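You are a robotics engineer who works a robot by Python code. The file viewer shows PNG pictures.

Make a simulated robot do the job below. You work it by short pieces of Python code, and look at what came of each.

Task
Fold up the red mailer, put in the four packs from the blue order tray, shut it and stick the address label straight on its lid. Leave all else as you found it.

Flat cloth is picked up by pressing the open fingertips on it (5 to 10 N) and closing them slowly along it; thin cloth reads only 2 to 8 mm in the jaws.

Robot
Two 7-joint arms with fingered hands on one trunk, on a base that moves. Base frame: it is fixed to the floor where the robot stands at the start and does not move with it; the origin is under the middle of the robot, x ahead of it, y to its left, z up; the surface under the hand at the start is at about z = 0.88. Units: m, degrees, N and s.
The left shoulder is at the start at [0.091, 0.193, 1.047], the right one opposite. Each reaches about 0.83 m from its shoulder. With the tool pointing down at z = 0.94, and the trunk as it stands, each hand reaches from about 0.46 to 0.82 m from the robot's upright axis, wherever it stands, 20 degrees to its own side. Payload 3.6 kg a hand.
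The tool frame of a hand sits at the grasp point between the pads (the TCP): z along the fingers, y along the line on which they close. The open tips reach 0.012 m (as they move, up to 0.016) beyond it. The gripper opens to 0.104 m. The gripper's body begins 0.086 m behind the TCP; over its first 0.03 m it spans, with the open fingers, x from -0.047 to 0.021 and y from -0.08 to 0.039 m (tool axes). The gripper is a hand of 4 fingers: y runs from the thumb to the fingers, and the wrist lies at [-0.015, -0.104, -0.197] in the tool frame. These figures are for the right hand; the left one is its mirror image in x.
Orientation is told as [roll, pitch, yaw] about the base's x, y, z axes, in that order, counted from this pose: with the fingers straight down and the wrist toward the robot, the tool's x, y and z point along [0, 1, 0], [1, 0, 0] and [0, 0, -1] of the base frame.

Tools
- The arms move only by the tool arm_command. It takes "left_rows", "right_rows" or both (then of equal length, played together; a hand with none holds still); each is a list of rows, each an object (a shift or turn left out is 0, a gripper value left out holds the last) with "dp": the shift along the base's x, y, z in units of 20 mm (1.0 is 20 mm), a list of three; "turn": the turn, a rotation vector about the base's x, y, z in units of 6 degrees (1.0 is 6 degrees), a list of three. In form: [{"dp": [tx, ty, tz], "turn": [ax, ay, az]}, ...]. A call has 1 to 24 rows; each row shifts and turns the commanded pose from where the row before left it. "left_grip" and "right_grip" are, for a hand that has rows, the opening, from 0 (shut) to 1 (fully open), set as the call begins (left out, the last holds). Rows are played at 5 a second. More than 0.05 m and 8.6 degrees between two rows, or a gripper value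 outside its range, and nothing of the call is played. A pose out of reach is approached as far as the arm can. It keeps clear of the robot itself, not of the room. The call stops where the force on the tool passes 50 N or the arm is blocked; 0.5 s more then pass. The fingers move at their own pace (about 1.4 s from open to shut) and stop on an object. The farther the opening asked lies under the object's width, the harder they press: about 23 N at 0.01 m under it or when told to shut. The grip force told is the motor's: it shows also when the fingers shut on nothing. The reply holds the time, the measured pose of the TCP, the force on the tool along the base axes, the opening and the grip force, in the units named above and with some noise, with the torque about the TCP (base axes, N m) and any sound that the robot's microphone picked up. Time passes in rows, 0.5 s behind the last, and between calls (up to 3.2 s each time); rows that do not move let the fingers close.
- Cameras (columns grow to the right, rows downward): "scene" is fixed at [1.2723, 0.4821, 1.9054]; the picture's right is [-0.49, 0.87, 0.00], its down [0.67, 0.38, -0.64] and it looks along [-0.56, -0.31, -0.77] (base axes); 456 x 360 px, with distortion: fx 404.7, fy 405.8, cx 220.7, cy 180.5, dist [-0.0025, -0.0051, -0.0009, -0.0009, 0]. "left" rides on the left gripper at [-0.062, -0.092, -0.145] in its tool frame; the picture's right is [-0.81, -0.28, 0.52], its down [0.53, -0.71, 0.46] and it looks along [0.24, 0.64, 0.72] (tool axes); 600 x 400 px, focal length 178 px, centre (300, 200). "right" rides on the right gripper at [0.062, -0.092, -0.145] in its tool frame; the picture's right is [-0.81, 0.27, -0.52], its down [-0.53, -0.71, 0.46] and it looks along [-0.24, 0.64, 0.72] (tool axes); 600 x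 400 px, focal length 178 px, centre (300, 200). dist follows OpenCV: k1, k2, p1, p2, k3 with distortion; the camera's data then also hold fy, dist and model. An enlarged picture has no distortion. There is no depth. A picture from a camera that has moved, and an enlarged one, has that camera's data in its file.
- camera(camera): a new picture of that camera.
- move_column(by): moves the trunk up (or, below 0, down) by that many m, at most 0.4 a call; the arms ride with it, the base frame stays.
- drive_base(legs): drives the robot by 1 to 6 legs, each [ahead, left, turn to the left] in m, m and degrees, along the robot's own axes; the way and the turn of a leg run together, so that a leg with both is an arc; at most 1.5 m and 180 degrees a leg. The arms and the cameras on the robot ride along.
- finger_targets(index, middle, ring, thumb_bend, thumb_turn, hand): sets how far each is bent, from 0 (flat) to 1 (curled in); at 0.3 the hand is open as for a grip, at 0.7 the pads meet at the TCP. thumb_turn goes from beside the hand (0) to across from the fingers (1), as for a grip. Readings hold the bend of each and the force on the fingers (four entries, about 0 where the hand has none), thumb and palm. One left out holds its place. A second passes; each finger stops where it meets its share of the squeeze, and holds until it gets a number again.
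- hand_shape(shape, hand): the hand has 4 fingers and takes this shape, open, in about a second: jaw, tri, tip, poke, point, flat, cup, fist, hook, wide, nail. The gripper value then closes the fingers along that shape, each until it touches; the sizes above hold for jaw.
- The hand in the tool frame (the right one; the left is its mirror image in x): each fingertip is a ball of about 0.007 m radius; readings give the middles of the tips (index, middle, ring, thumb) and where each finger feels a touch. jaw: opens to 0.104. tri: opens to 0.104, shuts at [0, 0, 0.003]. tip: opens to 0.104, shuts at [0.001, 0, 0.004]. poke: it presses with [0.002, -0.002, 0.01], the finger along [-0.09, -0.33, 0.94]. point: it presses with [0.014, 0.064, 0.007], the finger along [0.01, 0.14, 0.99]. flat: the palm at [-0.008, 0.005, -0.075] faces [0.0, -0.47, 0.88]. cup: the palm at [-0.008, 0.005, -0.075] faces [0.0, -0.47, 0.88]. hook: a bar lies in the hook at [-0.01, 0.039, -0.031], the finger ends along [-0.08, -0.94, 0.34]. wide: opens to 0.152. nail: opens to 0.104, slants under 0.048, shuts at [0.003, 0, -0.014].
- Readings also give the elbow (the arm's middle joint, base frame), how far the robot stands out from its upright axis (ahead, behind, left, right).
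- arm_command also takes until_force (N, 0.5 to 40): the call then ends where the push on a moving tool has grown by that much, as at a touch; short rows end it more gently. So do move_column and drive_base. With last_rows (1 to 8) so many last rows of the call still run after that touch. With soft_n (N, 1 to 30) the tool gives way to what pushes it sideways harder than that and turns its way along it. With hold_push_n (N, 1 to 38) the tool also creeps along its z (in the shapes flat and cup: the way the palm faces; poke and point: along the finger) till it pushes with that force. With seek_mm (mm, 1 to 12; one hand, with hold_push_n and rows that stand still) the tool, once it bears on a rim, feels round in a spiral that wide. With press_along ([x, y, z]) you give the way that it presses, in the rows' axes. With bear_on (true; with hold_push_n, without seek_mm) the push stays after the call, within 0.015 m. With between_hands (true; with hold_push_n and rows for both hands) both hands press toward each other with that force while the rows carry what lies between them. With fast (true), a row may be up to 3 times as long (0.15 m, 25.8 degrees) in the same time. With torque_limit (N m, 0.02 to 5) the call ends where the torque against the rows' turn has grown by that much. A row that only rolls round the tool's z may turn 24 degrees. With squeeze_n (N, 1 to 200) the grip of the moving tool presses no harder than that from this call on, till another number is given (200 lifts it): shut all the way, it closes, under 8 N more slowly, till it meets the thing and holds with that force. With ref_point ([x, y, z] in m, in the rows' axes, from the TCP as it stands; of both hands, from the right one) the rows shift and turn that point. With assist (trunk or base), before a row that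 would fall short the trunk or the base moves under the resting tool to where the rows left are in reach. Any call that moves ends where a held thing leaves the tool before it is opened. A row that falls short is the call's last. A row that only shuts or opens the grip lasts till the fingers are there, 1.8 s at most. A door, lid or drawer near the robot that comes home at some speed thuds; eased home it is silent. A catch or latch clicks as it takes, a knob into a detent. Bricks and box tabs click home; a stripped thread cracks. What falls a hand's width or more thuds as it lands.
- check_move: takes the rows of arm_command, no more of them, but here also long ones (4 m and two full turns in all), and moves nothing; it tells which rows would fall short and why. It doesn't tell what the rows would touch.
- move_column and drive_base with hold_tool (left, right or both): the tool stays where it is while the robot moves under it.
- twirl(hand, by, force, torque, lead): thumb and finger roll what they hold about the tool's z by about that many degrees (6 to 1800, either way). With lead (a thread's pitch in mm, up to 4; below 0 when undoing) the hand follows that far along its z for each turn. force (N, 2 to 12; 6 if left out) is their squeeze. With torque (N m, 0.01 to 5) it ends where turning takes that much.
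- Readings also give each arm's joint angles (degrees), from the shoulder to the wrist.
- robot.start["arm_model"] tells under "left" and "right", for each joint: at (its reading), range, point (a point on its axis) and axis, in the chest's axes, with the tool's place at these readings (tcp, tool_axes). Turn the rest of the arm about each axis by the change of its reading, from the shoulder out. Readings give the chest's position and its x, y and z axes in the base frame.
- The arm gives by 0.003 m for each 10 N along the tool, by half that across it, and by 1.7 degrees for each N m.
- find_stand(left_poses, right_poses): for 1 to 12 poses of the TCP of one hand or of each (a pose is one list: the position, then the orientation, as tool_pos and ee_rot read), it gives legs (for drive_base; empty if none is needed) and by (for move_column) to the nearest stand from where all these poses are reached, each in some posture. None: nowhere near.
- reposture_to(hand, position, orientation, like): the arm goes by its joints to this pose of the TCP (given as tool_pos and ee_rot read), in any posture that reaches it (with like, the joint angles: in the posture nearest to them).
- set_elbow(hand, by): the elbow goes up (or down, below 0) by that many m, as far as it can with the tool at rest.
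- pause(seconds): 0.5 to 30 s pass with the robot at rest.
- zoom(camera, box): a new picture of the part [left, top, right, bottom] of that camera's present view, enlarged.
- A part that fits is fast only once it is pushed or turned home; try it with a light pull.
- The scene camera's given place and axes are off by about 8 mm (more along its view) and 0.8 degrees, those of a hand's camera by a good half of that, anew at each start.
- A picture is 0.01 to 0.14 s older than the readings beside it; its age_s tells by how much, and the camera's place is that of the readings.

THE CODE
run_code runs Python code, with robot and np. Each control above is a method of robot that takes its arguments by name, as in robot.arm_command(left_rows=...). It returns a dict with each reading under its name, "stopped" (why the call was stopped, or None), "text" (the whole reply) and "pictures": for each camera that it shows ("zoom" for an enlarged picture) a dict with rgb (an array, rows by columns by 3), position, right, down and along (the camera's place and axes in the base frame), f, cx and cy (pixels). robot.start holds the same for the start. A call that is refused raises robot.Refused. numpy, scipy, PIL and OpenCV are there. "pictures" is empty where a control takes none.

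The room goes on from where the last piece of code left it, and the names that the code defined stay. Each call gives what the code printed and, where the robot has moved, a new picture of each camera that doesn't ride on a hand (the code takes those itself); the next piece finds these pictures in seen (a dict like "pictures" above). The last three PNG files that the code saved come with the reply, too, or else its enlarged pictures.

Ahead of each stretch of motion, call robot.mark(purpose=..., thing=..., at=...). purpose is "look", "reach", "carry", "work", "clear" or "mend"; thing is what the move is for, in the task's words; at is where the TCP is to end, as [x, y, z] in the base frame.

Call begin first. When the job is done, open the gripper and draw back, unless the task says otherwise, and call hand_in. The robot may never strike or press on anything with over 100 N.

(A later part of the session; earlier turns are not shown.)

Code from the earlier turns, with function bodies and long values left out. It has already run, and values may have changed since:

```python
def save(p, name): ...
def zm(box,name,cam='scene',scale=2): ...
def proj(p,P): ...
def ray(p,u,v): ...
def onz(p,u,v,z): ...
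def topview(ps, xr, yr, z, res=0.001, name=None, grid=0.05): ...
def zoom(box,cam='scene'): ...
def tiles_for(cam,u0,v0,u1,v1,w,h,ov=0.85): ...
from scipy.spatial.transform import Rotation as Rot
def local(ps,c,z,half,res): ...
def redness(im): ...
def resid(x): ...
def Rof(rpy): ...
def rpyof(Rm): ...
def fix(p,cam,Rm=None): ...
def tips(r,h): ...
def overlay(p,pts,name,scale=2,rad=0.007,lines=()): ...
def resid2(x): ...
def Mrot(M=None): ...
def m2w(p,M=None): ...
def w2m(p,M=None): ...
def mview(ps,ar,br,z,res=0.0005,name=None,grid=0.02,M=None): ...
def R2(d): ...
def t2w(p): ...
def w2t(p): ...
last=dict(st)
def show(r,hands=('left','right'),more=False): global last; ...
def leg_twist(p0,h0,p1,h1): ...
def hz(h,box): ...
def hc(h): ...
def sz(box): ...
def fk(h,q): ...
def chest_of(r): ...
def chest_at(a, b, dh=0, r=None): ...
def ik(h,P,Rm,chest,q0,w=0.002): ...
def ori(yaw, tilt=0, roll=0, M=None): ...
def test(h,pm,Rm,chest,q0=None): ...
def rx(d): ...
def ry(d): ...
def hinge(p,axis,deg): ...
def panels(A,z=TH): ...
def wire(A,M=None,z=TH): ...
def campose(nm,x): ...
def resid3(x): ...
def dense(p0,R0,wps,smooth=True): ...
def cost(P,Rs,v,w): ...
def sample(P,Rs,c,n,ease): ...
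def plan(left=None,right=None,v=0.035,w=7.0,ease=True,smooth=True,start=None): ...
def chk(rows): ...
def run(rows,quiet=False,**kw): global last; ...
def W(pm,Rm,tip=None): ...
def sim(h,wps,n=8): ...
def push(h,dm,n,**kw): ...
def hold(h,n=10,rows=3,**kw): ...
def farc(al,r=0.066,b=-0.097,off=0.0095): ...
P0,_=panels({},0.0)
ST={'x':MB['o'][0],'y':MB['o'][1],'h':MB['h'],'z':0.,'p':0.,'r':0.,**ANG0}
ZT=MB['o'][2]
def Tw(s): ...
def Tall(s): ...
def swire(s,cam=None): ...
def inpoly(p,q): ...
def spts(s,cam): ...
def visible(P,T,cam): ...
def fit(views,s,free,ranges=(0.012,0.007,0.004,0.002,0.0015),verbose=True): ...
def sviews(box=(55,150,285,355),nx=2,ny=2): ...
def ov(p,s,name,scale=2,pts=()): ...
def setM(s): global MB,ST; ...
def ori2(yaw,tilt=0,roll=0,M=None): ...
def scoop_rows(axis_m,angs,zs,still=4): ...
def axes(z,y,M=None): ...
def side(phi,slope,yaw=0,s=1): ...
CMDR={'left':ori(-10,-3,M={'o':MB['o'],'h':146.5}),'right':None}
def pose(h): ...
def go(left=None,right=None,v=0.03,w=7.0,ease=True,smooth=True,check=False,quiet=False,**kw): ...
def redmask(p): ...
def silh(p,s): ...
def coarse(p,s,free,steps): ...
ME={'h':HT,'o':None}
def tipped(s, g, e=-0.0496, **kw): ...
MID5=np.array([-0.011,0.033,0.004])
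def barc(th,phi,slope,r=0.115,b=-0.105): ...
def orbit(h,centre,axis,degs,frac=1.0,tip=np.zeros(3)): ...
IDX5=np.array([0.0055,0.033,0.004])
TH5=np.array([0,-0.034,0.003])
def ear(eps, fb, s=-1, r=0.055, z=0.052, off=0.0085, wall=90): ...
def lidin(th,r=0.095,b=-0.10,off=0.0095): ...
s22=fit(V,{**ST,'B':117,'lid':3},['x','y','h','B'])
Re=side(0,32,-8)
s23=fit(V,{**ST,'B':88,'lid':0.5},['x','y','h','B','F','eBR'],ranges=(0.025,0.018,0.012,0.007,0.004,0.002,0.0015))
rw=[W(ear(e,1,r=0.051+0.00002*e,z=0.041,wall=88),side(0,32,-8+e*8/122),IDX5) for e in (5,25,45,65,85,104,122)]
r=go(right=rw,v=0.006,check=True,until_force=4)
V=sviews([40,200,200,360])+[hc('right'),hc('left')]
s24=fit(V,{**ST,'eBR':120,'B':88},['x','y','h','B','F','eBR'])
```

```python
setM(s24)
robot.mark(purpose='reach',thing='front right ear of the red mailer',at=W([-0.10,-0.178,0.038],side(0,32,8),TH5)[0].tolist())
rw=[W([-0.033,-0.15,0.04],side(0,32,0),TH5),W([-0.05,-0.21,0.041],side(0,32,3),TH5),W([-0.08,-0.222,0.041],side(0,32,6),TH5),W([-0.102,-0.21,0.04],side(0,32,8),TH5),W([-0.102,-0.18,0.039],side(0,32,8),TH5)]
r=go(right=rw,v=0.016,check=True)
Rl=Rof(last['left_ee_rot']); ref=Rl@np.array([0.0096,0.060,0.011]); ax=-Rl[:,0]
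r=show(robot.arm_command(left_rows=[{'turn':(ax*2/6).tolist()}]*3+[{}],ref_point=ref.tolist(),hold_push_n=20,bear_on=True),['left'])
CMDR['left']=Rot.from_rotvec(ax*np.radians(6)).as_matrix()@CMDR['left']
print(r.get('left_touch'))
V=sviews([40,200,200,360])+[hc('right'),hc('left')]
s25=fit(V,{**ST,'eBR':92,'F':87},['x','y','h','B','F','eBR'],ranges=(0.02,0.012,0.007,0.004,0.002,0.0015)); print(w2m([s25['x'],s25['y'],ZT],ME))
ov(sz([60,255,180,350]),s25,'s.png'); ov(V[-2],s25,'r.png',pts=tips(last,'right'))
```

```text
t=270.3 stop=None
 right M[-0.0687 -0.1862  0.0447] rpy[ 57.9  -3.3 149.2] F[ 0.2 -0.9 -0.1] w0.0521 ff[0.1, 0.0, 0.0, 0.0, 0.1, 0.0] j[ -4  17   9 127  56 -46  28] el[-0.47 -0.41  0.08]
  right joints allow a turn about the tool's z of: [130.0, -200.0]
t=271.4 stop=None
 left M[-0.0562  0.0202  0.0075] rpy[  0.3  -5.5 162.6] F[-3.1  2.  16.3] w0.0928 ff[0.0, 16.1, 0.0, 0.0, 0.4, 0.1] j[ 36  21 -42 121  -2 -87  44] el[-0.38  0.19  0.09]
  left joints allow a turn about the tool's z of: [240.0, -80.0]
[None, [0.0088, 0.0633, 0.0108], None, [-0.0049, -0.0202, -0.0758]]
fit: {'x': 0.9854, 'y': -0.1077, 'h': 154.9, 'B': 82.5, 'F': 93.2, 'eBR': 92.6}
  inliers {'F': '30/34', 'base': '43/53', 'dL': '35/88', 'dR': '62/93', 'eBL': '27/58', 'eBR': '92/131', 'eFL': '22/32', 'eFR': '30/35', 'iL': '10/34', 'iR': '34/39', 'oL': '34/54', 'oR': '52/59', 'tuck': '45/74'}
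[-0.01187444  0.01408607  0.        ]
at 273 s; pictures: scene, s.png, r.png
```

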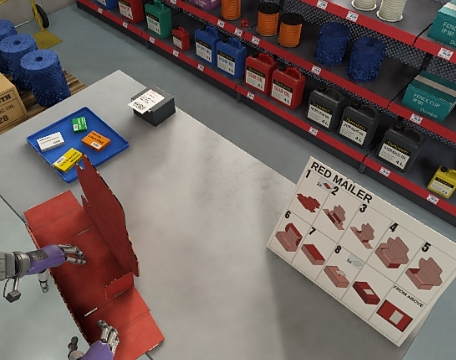

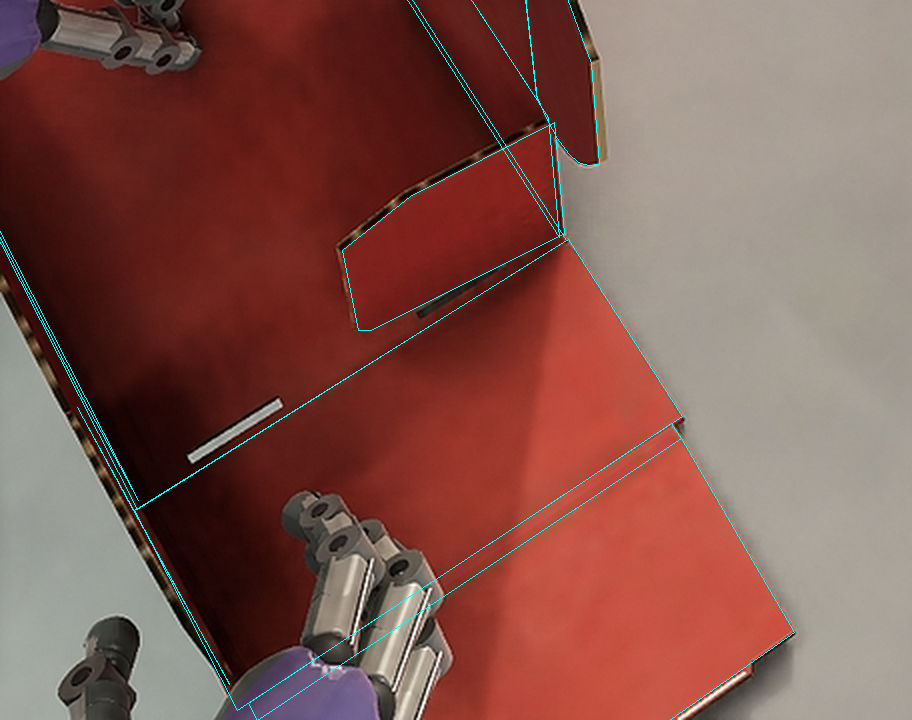

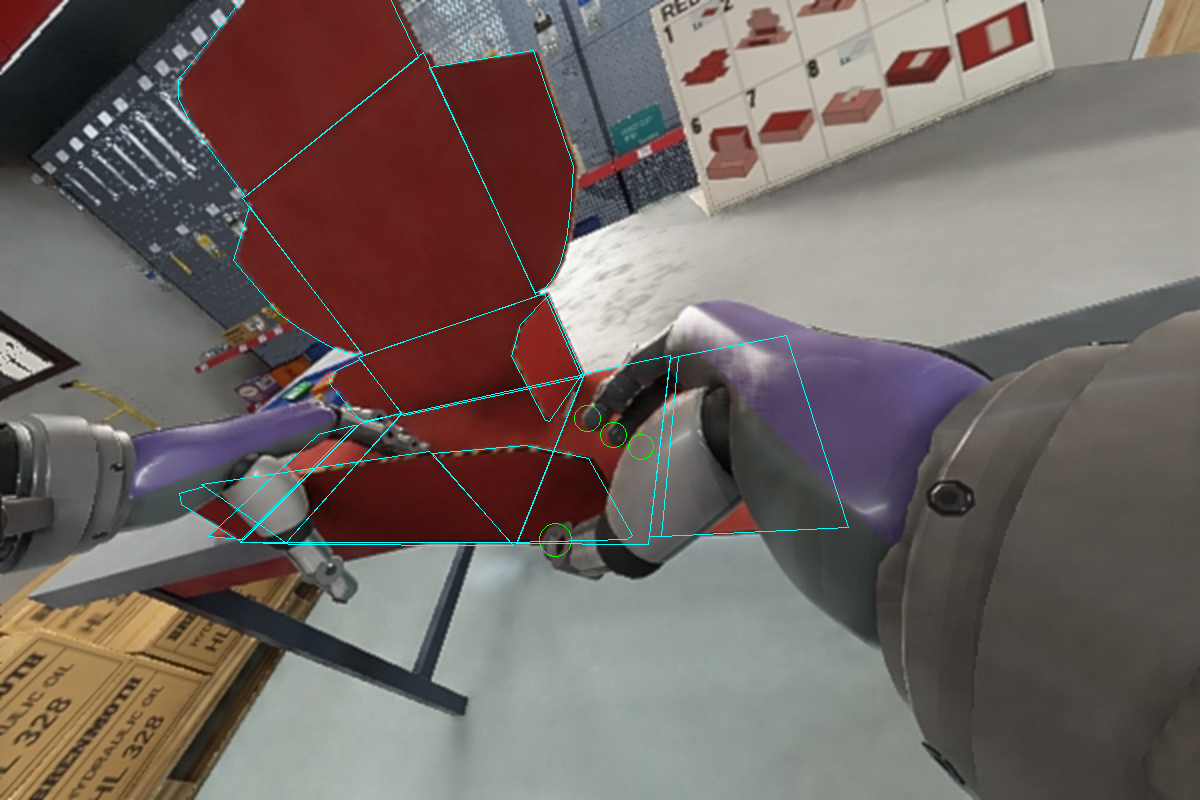

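```python
d=Mrot()@np.array([-0.011,0,0])/0.02/3
r=show(robot.arm_command(left_rows=[{'dp':d.tolist()}]*3+[{}],hold_push_n=18,bear_on=True),['left']); print(r.get('left_touch'),w2m(tips(r,'left')).round(3))
V=sviews([40,200,200,360])+[hc('right'),hc('left')]
s26=fit(V,{**s25,'F':87},['x','y','h','B','F']); print(w2m([s26['x'],s26['y'],ZT],ME)); setM(s26)
```

```text
t=273.9 stop=None
 left M[-0.0644  0.0185  0.0051] rpy[  0.2  -5.6 162.4] F[ 6.1  1.1 15.4] w0.0963 ff[1.4, 14.2, 0.0, 0.1, 0.2, 0.0] j[ 34  22 -43 123  -3 -87  45] el[-0.39  0.2   0.08]
  left joints allow a turn about the tool's z of: [240.0, -70.0]
[[-0.0059, 0.0578, 0.0083], [0.009, 0.0688, 0.01], None, [-0.0053, -0.0186, -0.0786]] [[-0.005  0.02   0.008]
 [-0.001  0.037  0.009]
 [-0.009  0.054  0.011]
 [-0.123  0.011 -0.001]]
fit: {'x': 0.9872, 'y': -0.108, 'h': 154.9, 'B': 82.5, 'F': 86.3}
  inliers {'F': '49/74', 'base': '48/58', 'dL': '59/90', 'dR': '72/93', 'eBL': '47/70', 'eBR': '93/134', 'eFL': '30/34', 'eFR': '60/78', 'iL': '10/26', 'iR': '28/41', 'oL': '19/40', 'oR': '32/47', 'tuck': '69/74'}
[-0.01361817  0.01395881  0.        ]
at 276 s; pictures: scene, 516_zoom.png, 517_zoom.png, 518_zoom.png
```

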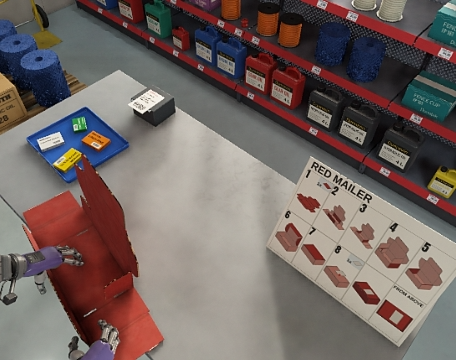

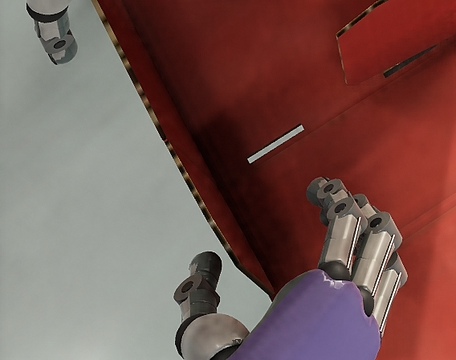

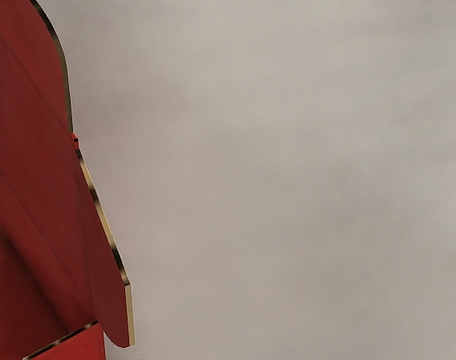

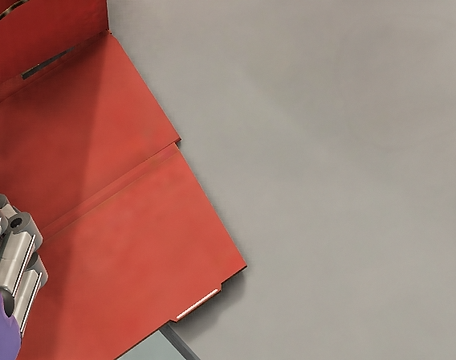

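```python
rw=[W(ear(e,-1,r=0.056,z=0.038,off=0.0098,wall=88),side(0,32,8),TH5) for e in (3,25,45,65,85,104,122)]
robot.mark(purpose='work',thing='front right ear of the red mailer',at=rw[-1][0].tolist())
r=go(right=rw,v=0.006,check=True,until_force=4.5)
print(r.get('right_touch'),w2m(tips(last,'right')).round(3))
V=sviews([40,200,200,360])+[hc('right'),hc('left')]
s27=fit(V,{**ST,'eBR':115,'eFR':120},['x','y','h','B','F','eBR','eFR']); print(w2m([s27['x'],s27['y'],ZT],ME))
ov(sz([60,255,180,350]),s27,'s.png'); ov(V[-1],s27,'l.png')
```

```text
t=281.9 stop=None
 right M[ 0.0036 -0.1071  0.042 ] rpy[ 58.2  -3.9 149.4] F[ 0.1 -2.5 -0.9] w0.0519 ff[0.6, 0.0, 0.0, 0.0, 1.0, 0.1] j[ 13  14  -5 116  40 -45  39] el[-0.39 -0.37  0.06]
  right joints allow a turn about the tool's z of: [80.0, -20.0]
[[0.0097, 0.0343, 0.0119], None, None, [0.0038, -0.0376, 0.0121]] [[ 0.037 -0.103  0.047]
 [ 0.036 -0.112  0.033]
 [ 0.036 -0.125  0.021]
 [-0.03  -0.102  0.037]]
fit: {'x': 0.9905, 'y': -0.1093, 'h': 155.0, 'B': 82.2, 'F': 90.8, 'eBR': 122.5, 'eFR': 122.7}
  inliers {'F': '28/34', 'base': '20/28', 'dL': '68/89', 'dR': '52/77', 'eBL': '36/65', 'eBR': '71/108', 'eFL': '15/15', 'eFR': '53/80', 'iL': '20/27', 'iR': '25/26', 'oL': '32/43', 'oR': '39/49', 'tuck': '55/56'}
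[-0.01716488  0.01443638  0.        ]
at 282 s; pictures: scene, s.png, l.png
```

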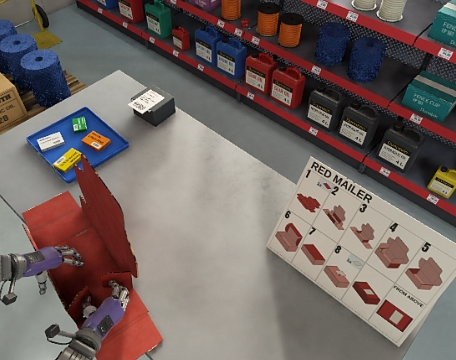

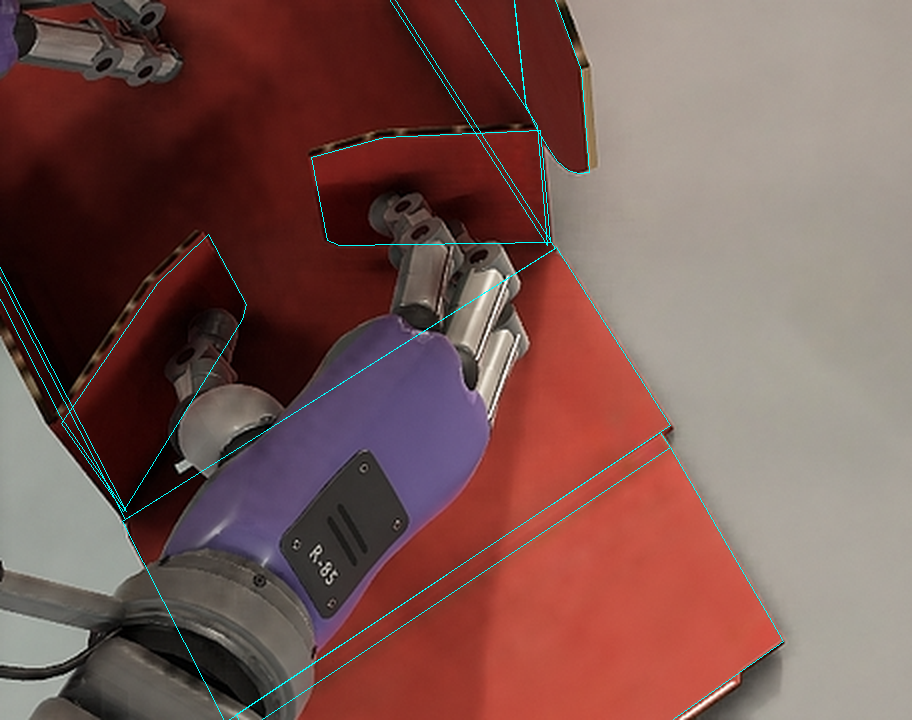

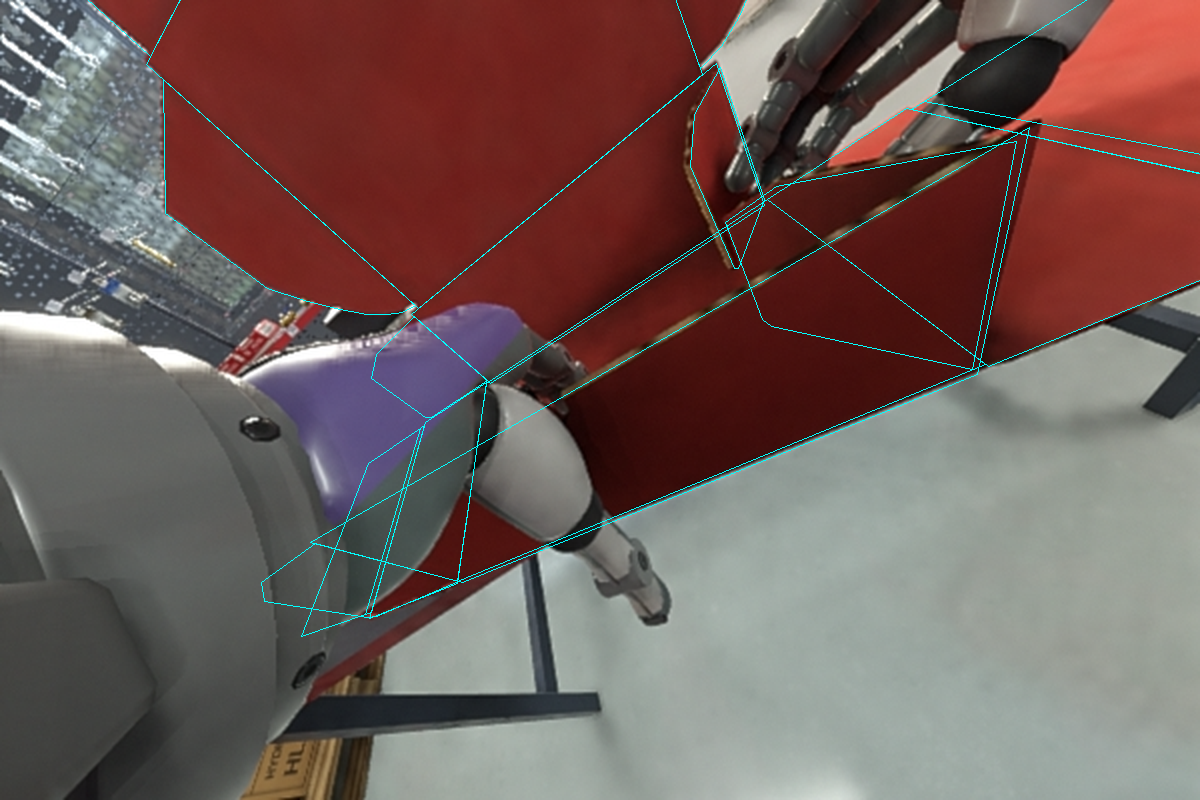

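```python
setM(s27)
F62=np.array([[0.0055,0.040,0.004],[-0.011,0.040,0.004],[-0.027,0.041,0.0]]); T62=np.array([0,-0.041,0.003])
R0_=side(0,5,0)
rw=[W([0.03,-0.17,0.05],side(0,30,6),IDX5),W([0.0,-0.29,0.052],side(0,20,2),IDX5),W([-0.012,-0.322,0.035],side(0,12,0),IDX5),W([-0.014,-0.322,-0.008],side(0,6,0),IDX5),W([-0.014,-0.30,-0.016],R0_,IDX5),W([-0.014,-0.263,-0.016],R0_,IDX5)]
robot.mark(purpose='reach',thing='right side wall of the red mailer',at=rw[-1][0].tolist())
sim('right',rw,3)
r=go(right=rw,v=0.022,check=True)
print(w2m(tips(last,'right')).round(3))
V=sviews([40,200,200,360])+[hc('right'),hc('left')]
s28=fit(V,{**ST,'eBR':92,'eFR':92},['x','y','h','B','F','eBR','eFR','oR'],ranges=(0.02,0.012,0.007,0.004,0.002,0.0015)); print(w2m([s28['x'],s28['y'],ZT],ME))
ov(sz([60,255,193,360]),s28,'s.png'); ov(V[-2],s28,'r.png')
```

```text
[ 0.007 -0.106  0.042] [ 14  13  -5 116  39 -45  39] 0.000 0.0 el [-0.39 -0.37  0.06] wr [-0.12 -0.27  0.13]
[-0.012 -0.217  0.047] [  4  27   9 114  75 -43  22] 0.000 0.0 el [-0.41 -0.45  0.1 ] wr [-0.13 -0.39  0.12]
[-0.044 -0.325  0.035] [  1  25  26  95 109 -63  -4] 0.000 0.0 el [-0.43 -0.45  0.1 ] wr [-0.15 -0.52  0.07]
[-0.047 -0.267 -0.021] [  7  16  21  83 111 -65 -16] 0.000 0.0 el [-0.42 -0.4   0.07] wr [-0.15 -0.47 -0.02]
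t=286.4 stop=None
 right M[-0.0486 -0.2677 -0.0218] rpy[ 85.3  -0.4 154.9] F[ 0.2 -0.5 -0.8] w0.0519 ff[0.1, 0.0, 0.1, 0.1, 0.0, 0.0] j[  5  19  17  83 117 -62 -18] el[-0.42 -0.42  0.08]
  right joints allow a turn about the tool's z of: [170.0, -60.0]
[[-0.016 -0.264 -0.015]
 [-0.016 -0.265 -0.033]
 [-0.016 -0.27  -0.049]
 [-0.083 -0.265 -0.022]]
fit: {'x': 0.9906, 'y': -0.1091, 'h': 155.1, 'B': 81.1, 'F': 87.8, 'eBR': 93.0, 'eFR': 79.9, 'oR': 0.3}
  inliers {'F': '69/71', 'base': '37/57', 'dL': '32/84', 'dR': '69/90', 'eBL': '25/28', 'eBR': '75/133', 'eFL': '22/29', 'eFR': '72/100', 'iL': '5/14', 'iR': '78/80', 'oL': '35/46', 'oR': '82/82', 'tuck': '92/103'}
[-0.017206    0.01415018  0.        ]
at 289 s; pictures: scene, s.png, r.png
```

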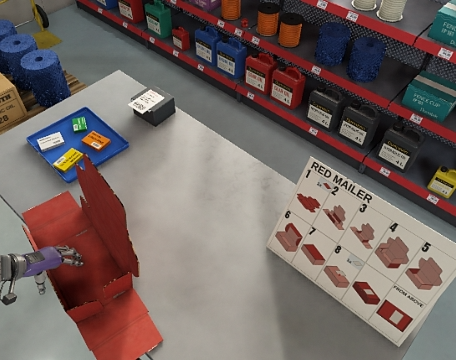

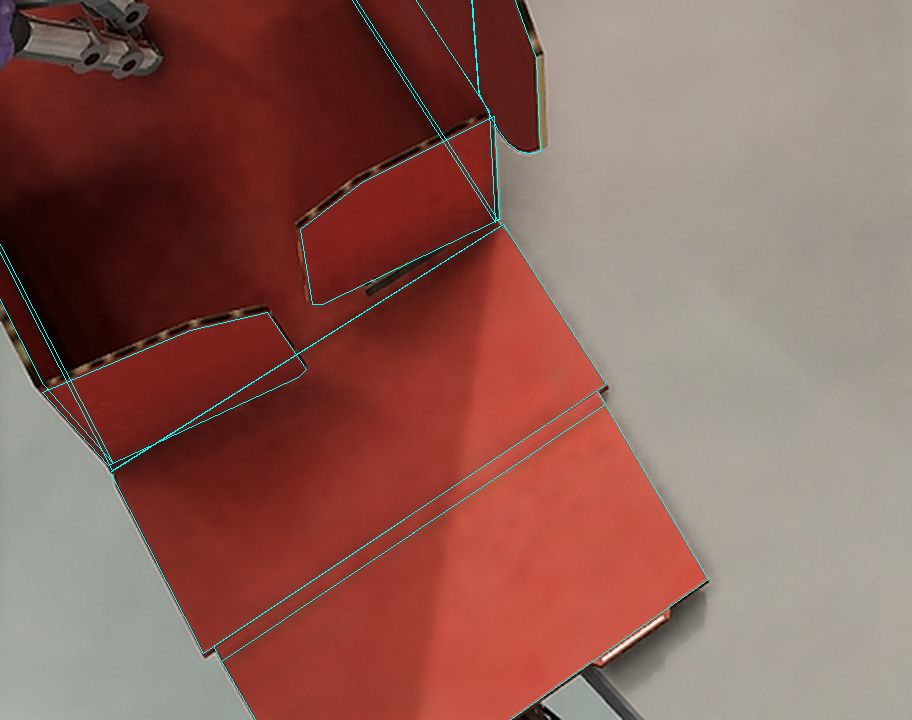

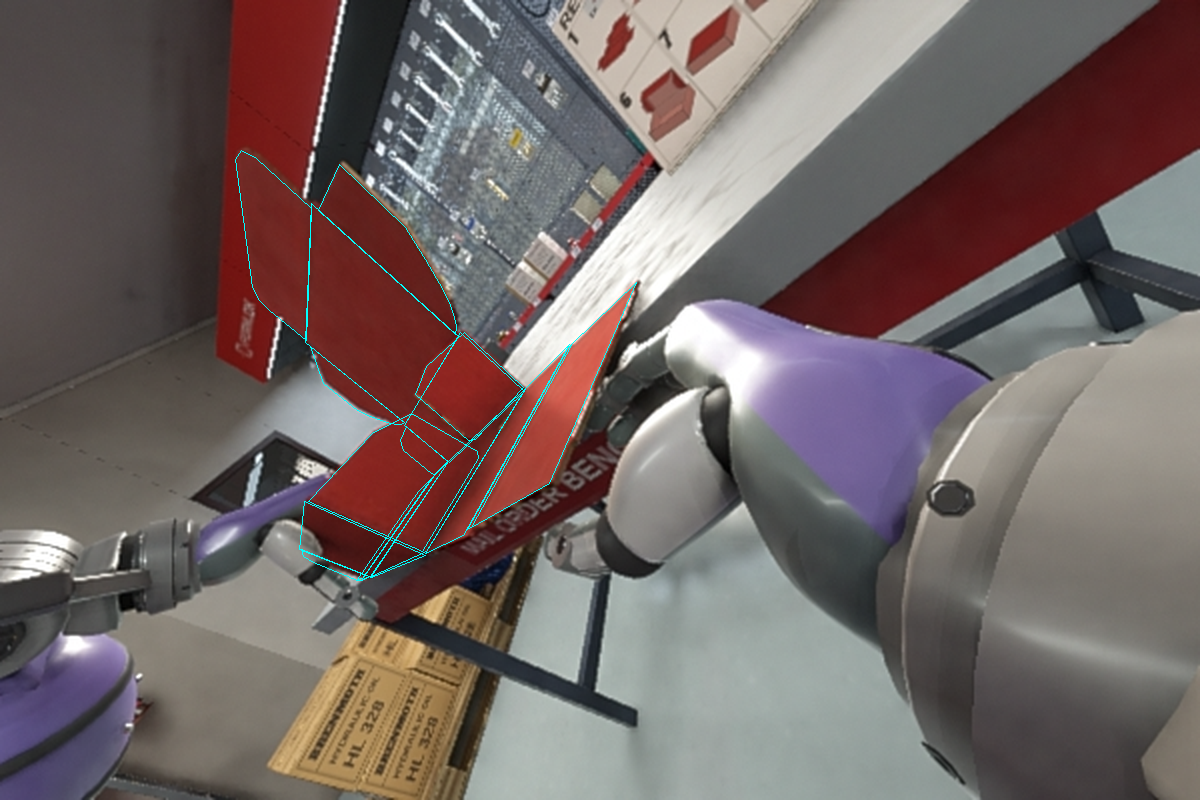

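```python
import inspect
setM(s28)
print(s28)
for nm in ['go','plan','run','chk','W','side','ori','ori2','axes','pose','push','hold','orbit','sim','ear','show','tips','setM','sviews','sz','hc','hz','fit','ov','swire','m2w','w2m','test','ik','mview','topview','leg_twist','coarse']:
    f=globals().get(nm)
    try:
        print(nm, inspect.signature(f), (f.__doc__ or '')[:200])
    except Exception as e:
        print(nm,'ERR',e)
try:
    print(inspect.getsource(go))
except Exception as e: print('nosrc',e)
show(last,['left','right'],True) if False else None
print(last['text'])
```

```text
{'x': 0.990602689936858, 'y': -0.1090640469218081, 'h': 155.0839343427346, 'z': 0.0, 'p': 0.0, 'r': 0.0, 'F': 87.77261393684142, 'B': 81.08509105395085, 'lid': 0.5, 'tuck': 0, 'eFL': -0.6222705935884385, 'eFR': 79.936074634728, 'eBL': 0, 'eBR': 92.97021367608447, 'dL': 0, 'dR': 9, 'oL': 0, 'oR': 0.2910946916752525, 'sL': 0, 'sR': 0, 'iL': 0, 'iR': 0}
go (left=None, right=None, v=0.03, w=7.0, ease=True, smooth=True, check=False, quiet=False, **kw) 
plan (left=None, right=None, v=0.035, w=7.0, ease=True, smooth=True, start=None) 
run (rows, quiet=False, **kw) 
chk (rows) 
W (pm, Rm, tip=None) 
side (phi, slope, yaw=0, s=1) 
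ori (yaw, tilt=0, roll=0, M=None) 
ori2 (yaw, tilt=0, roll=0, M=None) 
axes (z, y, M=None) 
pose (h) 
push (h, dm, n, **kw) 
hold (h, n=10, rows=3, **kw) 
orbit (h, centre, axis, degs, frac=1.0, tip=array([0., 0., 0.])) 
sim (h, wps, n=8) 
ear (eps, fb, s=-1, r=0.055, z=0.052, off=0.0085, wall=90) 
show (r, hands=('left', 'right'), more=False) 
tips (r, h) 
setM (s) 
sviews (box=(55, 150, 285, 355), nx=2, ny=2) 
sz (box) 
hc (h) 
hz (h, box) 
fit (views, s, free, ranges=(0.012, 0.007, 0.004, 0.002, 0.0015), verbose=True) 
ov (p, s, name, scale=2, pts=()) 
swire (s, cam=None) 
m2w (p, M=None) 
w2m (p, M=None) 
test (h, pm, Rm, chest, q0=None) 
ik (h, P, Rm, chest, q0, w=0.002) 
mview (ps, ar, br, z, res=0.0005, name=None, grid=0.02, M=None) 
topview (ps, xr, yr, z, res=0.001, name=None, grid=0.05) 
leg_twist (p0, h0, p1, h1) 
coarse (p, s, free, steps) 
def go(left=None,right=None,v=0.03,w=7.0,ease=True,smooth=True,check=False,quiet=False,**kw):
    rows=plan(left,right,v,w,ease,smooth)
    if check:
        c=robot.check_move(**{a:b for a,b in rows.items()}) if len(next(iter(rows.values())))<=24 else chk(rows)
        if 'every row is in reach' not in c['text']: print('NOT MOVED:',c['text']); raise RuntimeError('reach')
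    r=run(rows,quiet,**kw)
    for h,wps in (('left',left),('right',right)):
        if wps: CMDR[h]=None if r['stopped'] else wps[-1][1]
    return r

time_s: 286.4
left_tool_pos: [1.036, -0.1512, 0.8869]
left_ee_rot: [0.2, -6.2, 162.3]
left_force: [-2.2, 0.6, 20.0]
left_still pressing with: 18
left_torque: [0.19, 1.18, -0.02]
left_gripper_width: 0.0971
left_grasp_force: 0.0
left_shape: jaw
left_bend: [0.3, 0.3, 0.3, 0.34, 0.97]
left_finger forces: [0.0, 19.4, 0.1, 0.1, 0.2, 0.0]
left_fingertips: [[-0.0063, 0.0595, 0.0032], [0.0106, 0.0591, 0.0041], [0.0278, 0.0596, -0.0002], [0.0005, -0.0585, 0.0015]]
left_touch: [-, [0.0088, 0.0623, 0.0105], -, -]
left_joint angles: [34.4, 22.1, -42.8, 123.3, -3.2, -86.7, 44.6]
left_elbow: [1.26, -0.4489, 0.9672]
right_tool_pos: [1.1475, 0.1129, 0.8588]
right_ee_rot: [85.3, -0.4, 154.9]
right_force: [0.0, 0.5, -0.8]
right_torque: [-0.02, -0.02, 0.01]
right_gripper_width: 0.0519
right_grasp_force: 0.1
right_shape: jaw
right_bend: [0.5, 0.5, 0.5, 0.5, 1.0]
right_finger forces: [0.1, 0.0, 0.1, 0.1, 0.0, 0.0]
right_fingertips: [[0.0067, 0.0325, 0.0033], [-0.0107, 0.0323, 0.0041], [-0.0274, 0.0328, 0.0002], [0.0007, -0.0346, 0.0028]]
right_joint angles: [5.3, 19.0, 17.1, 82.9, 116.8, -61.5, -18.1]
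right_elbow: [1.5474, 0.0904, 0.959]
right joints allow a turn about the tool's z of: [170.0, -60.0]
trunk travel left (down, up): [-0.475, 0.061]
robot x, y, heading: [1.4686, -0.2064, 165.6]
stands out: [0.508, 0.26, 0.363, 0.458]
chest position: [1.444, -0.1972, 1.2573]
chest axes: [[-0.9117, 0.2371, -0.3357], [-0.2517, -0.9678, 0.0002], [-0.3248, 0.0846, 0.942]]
at 289 s; pictures: none, as the robot has not moved
```

```python
p=sz([20,170,230,360]); ov(p,s28,'a.png',scale=1)
pr=hc('right'); ov(pr,s28,'b.png',scale=2)
pl=hc('left'); ov(pl,s28,'c.png',scale=2)
```

```text
at 289 s; pictures: a.png, b.png, c.png
```

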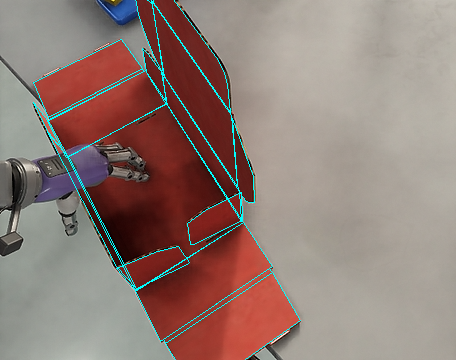

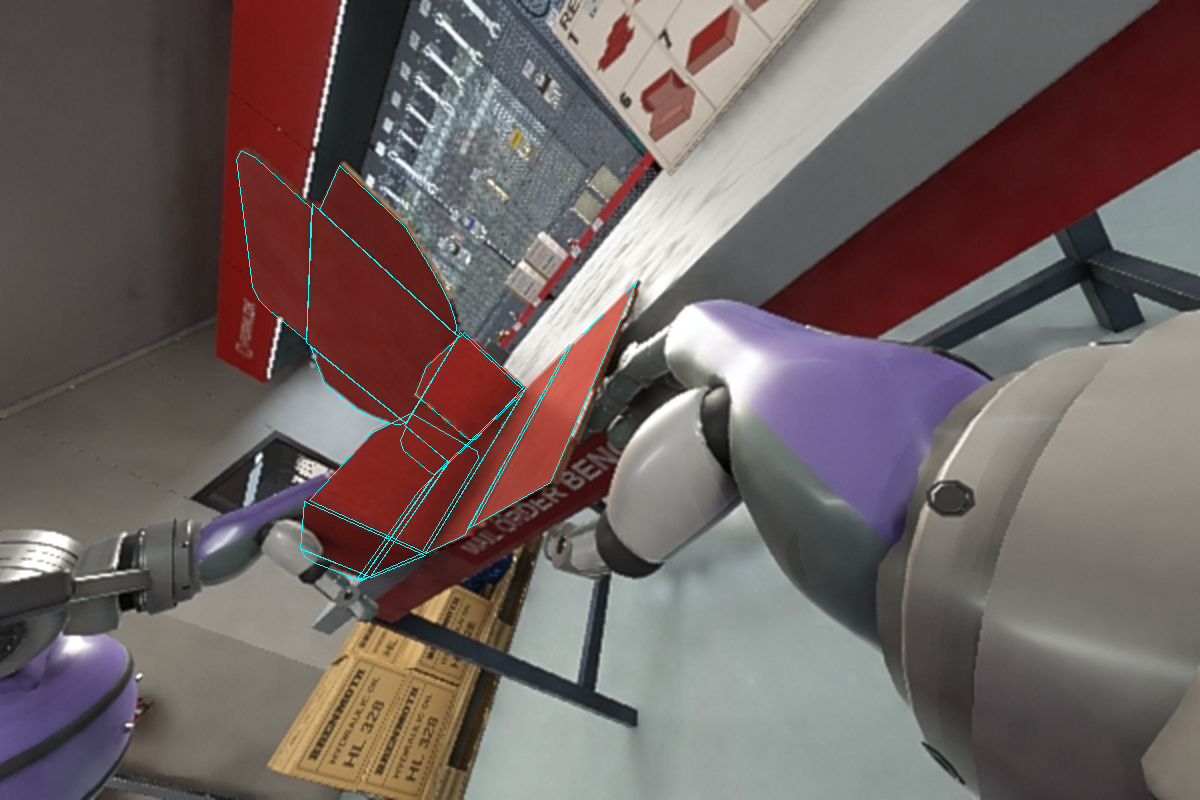

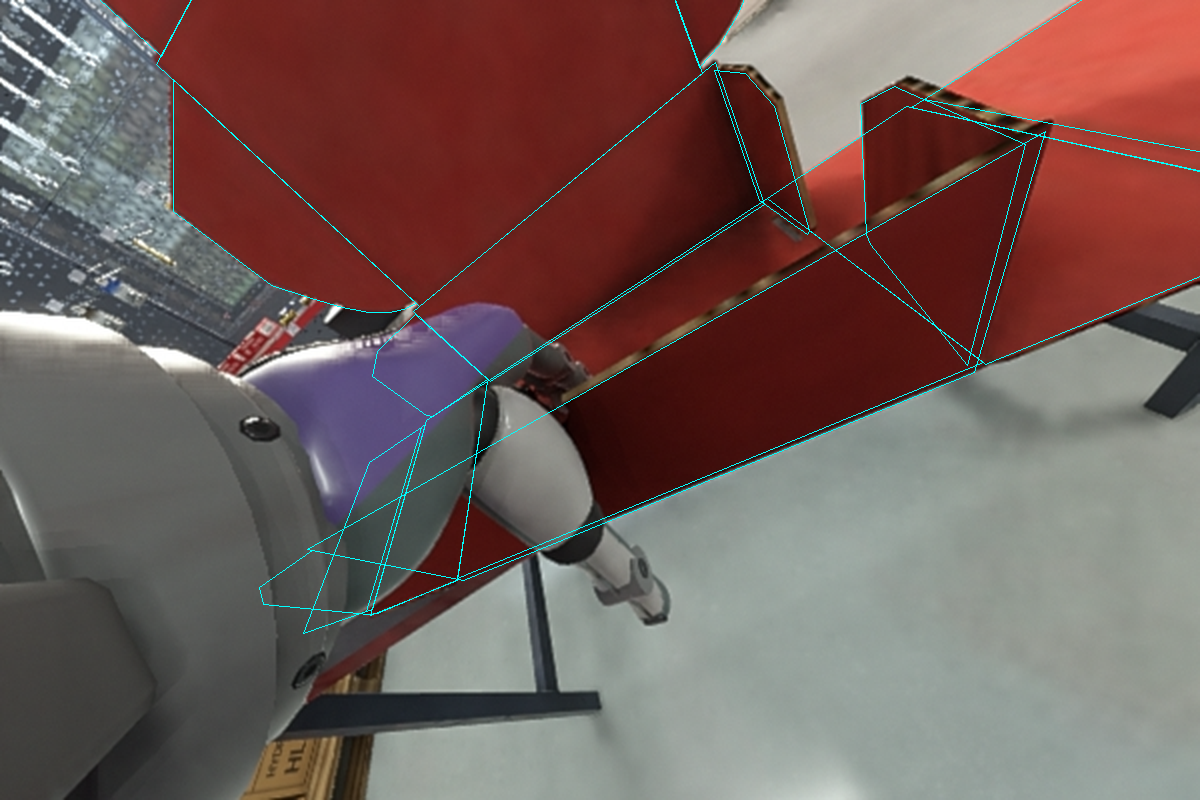

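```python
def sarc(al,a=0.0,r=0.136,off=0.0085,s=-1):
    t=np.radians(al); return [a, s*(0.126+r*np.cos(t)+off*np.sin(t)), 0.0014+r*np.sin(t)-off*np.cos(t)]
def rarc(be,a=0.0,r=0.058,off=0.0085,s=-1):
    t=np.radians(be); hb=0.126-0.0065*min(be,120)/120
    return [a, s*(hb-r*np.sin(t)+off*np.cos(t)), 0.0824+r*np.cos(t)+off*np.sin(t)]
I62=F62[0]; M62=F62[1]
lift=[W(sarc(al,-0.016),side(ph,sl),I62) for al,ph,sl in [(0,0,5),(15,8,6),(30,20,8),(45,35,11),(60,50,15),(75,65,21),(88,80,28)]]
roll=[W(rarc(be,0.0),ori(90,tl),M62) for be,tl in [(15,56),(45,40),(70,28),(90,18),(115,8)]]
for w_ in lift+roll:
    print(w2m(w_[0]).round(3),'fingers',w2m(w_[0]+F62@w_[1].T).round(3).tolist(),'thumb',w2m(w_[0]+w_[1]@T62).round(3))
sim('right',lift+roll+[W([0,-0.126,0.025],ori(90,5))],10)
print(chk(plan(right=lift+roll+[W([-0.01,-0.126,0.025],ori(90,5))]))['text'][:0])
print(P0['eFR'].round(4)); print(P0['iR'].round(4)); print(P0['oR'].round(4))
```

```text
[-0.056 -0.266 -0.012] fingers [[-0.016, -0.262, -0.007], [-0.016, -0.263, -0.024], [-0.015, -0.269, -0.039]] thumb [-0.097 -0.263 -0.012]
[-0.055 -0.265  0.018] fingers [[-0.016, -0.26, 0.028], [-0.014, -0.261, 0.012], [-0.011, -0.267, -0.003]] thumb [-0.095 -0.262  0.012]
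[-0.052 -0.255  0.044] fingers [[-0.016, -0.248, 0.062], [-0.01, -0.25, 0.047], [-0.004, -0.256, 0.033]] thumb [-0.09  -0.254  0.03 ]
[-0.046 -0.237  0.066] fingers [[-0.016, -0.228, 0.092], [-0.007, -0.231, 0.078], [0.003, -0.237, 0.067]] thumb [-0.08  -0.239  0.042]
[-0.038 -0.214  0.083] fingers [[-0.016, -0.201, 0.115], [-0.004, -0.204, 0.104], [0.009, -0.211, 0.096]] thumb [-0.065 -0.219  0.053]
[-0.029 -0.187  0.096] fingers [[-0.016, -0.169, 0.131], [-0.001, -0.172, 0.124], [0.014, -0.178, 0.119]] thumb [-0.047 -0.197  0.061]
[-0.018 -0.162  0.103] fingers [[-0.016, -0.139, 0.137], [0.0, -0.141, 0.134], [0.016, -0.145, 0.134]] thumb [-0.026 -0.178  0.066]
[-0.011 -0.144  0.11 ] fingers [[-0.016, -0.118, 0.141], [0.0, -0.118, 0.141], [0.016, -0.121, 0.144]] thumb [-0.011 -0.165  0.074]
[-0.011 -0.122  0.107] fingers [[-0.016, -0.089, 0.129], [0.0, -0.089, 0.129], [0.016, -0.09, 0.133]] thumb [-0.011 -0.151  0.078]
[-0.011 -0.108  0.095] fingers [[-0.016, -0.071, 0.11], [-0.0, -0.071, 0.11], [0.016, -0.072, 0.114]] thumb [-0.011 -0.143  0.073]
[-0.011 -0.102  0.082] fingers [[-0.016, -0.063, 0.091], [0.0, -0.063, 0.091], [0.016, -0.063, 0.095]] thumb [-0.011 -0.14   0.067]
[-0.011 -0.104  0.064] fingers [[-0.017, -0.064, 0.066], [-0.0, -0.064, 0.066], [0.016, -0.063, 0.07]] thumb [-0.011 -0.144  0.055]
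[-0.049 -0.267 -0.022] [  5  19  17  83 117 -62 -18] 0.000 0.0 el [-0.42 -0.41  0.08] wr [-0.15 -0.46 -0.02]
[-0.054 -0.262  0.03 ] [  4  18  20  92 118 -63 -24] 0.000 0.0 el [-0.43 -0.41  0.08] wr [-0.15 -0.46  0.02]
[-0.049 -0.246  0.057] [  7  16  21  93 119 -67 -36] 0.000 0.0 el [-0.41 -0.4   0.07] wr [-0.13 -0.45  0.03]
[-0.041 -0.224  0.077] [ 12  15  20  92 119 -72 -47] 0.000 0.0 el [-0.39 -0.39  0.07] wr [-0.11 -0.44  0.04]
[-0.033 -0.197  0.092] [ 18  15  17  92 117 -76 -57] 0.000 0.0 el [-0.36 -0.38  0.07] wr [-0.07 -0.42  0.06]
[-0.023 -0.172  0.101] [ 24  16  13  91 114 -80 -67] 0.000 0.0 el [-0.33 -0.38  0.07] wr [-0.04 -0.39  0.09]
[-0.012 -0.15   0.109] [ 31  17   8  89 109 -85 -74] 0.000 0.0 el [-0.29 -0.38  0.09] wr [-0.   -0.37  0.12]
[-0.011 -0.128  0.108] [ 35  20   1  96  99 -83 -67] 0.000 0.0 el [-0.27 -0.39  0.1 ] wr [ 0.   -0.34  0.18]
[-0.011 -0.108  0.096] [ 40  23  -8 101  85 -82 -55] 0.000 0.0 el [-0.25 -0.39  0.11] wr [ 0.   -0.29  0.22]
[-0.011 -0.103  0.075] [ 46  23 -17 102  72 -86 -46] 0.000 0.0 el [-0.22 -0.38  0.12] wr [ 0.   -0.25  0.24]
[ 0.    -0.126  0.025] [ 46  25 -21  97  67 -86 -50] 0.000 0.0 el [-0.22 -0.39  0.13] wr [ 0.02 -0.25  0.21]
check(24 rows): every row is in reach
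right fingertips at the last pose, as now bent (base frame): [[1.044, -0.031, 0.906], [1.029, -0.024, 0.906], [1.014, -0.017, 0.91], [1.067, 0.032, 0.901]]

[[-0.0845 -0.1228  0.    ]
 [-0.0845 -0.196   0.    ]
 [-0.088  -0.2     0.    ]
 [-0.1435 -0.2     0.    ]
 [-0.156  -0.175   0.    ]
 [-0.1595 -0.1228  0.    ]]
[[-0.0785 -0.2135  0.    ]
 [-0.075  -0.2925  0.    ]
 [ 0.076  -0.2925  0.    ]
 [ 0.079  -0.2135  0.    ]]
[[-0.0823 -0.126   0.    ]
 [-0.0823 -0.207   0.    ]
 [ 0.083  -0.207   0.    ]
 [ 0.083  -0.126   0.    ]]
at 289 s; pictures: scene
```

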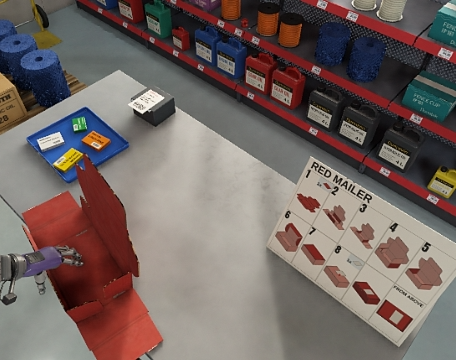

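```python
robot.mark(purpose='work',thing='right side wall of the red mailer',at=lift[-1][0].tolist())
r=go(right=lift,v=0.03,w=7,check=True,right_grip=0.62,until_force=6)
show(r,['left'])
print(w2m(tips(r,'right')).round(3))
s29={**s28,'oR':86,'eFR':90}
vs=sviews([40,200,200,360])+[hc('right'),hc('left')]
s29=fit(vs,s29,['x','y','h','F','B','oR','iR'])
ov(sz([40,200,200,360]),s29,'a.png',scale=2); ov(vs[-2],s29,'b.png'); ov(vs[-1],s29,'c.png')
```

```text
t=296.6 stop=None
 right M[-0.0199 -0.1628  0.1038] rpy[  21.2  -60.1 -138.8] F[-0.4 -0.7  0.6] w0.0640 ff[0.6, 0.0, 0.1, 0.1, 0.0, 0.0] j[ 27  17  11  90 112 -82 -70] el[-0.31 -0.38  0.08]
  right joints allow a turn about the tool's z of: [210.0, -120.0]
t=296.6 stop=None
 left M[-0.0584  0.0196  0.0074] rpy[  0.2  -6.  162.1] F[ 4.1 -0.1 17.4] w0.0918 ff[0.0, 17.2, 0.1, 0.0, 0.7, 0.1] j[ 34  22 -43 123  -3 -87  45] el[-0.39  0.19  0.09]
  right joints allow a turn about the tool's z of: [210.0, -120.0]
[[-0.018 -0.141  0.137]
 [-0.001 -0.142  0.134]
 [ 0.014 -0.147  0.132]
 [-0.028 -0.178  0.068]]
fit: {'x': 0.9906, 'y': -0.109, 'h': 155.0, 'F': 86.8, 'B': 81.1, 'oR': 81.8, 'iR': 15.4}
  inliers {'F': '28/47', 'base': '21/23', 'dL': '36/47', 'dR': '43/53', 'eBL': '16/29', 'eBR': '22/41', 'eFL': '23/26', 'eFR': '11/25', 'iL': '5/11', 'iR': '75/85', 'oL': '41/50', 'oR': '64/79', 'tuck': '41/51'}
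at 300 s; pictures: scene, a.png, b.png, c.png
```

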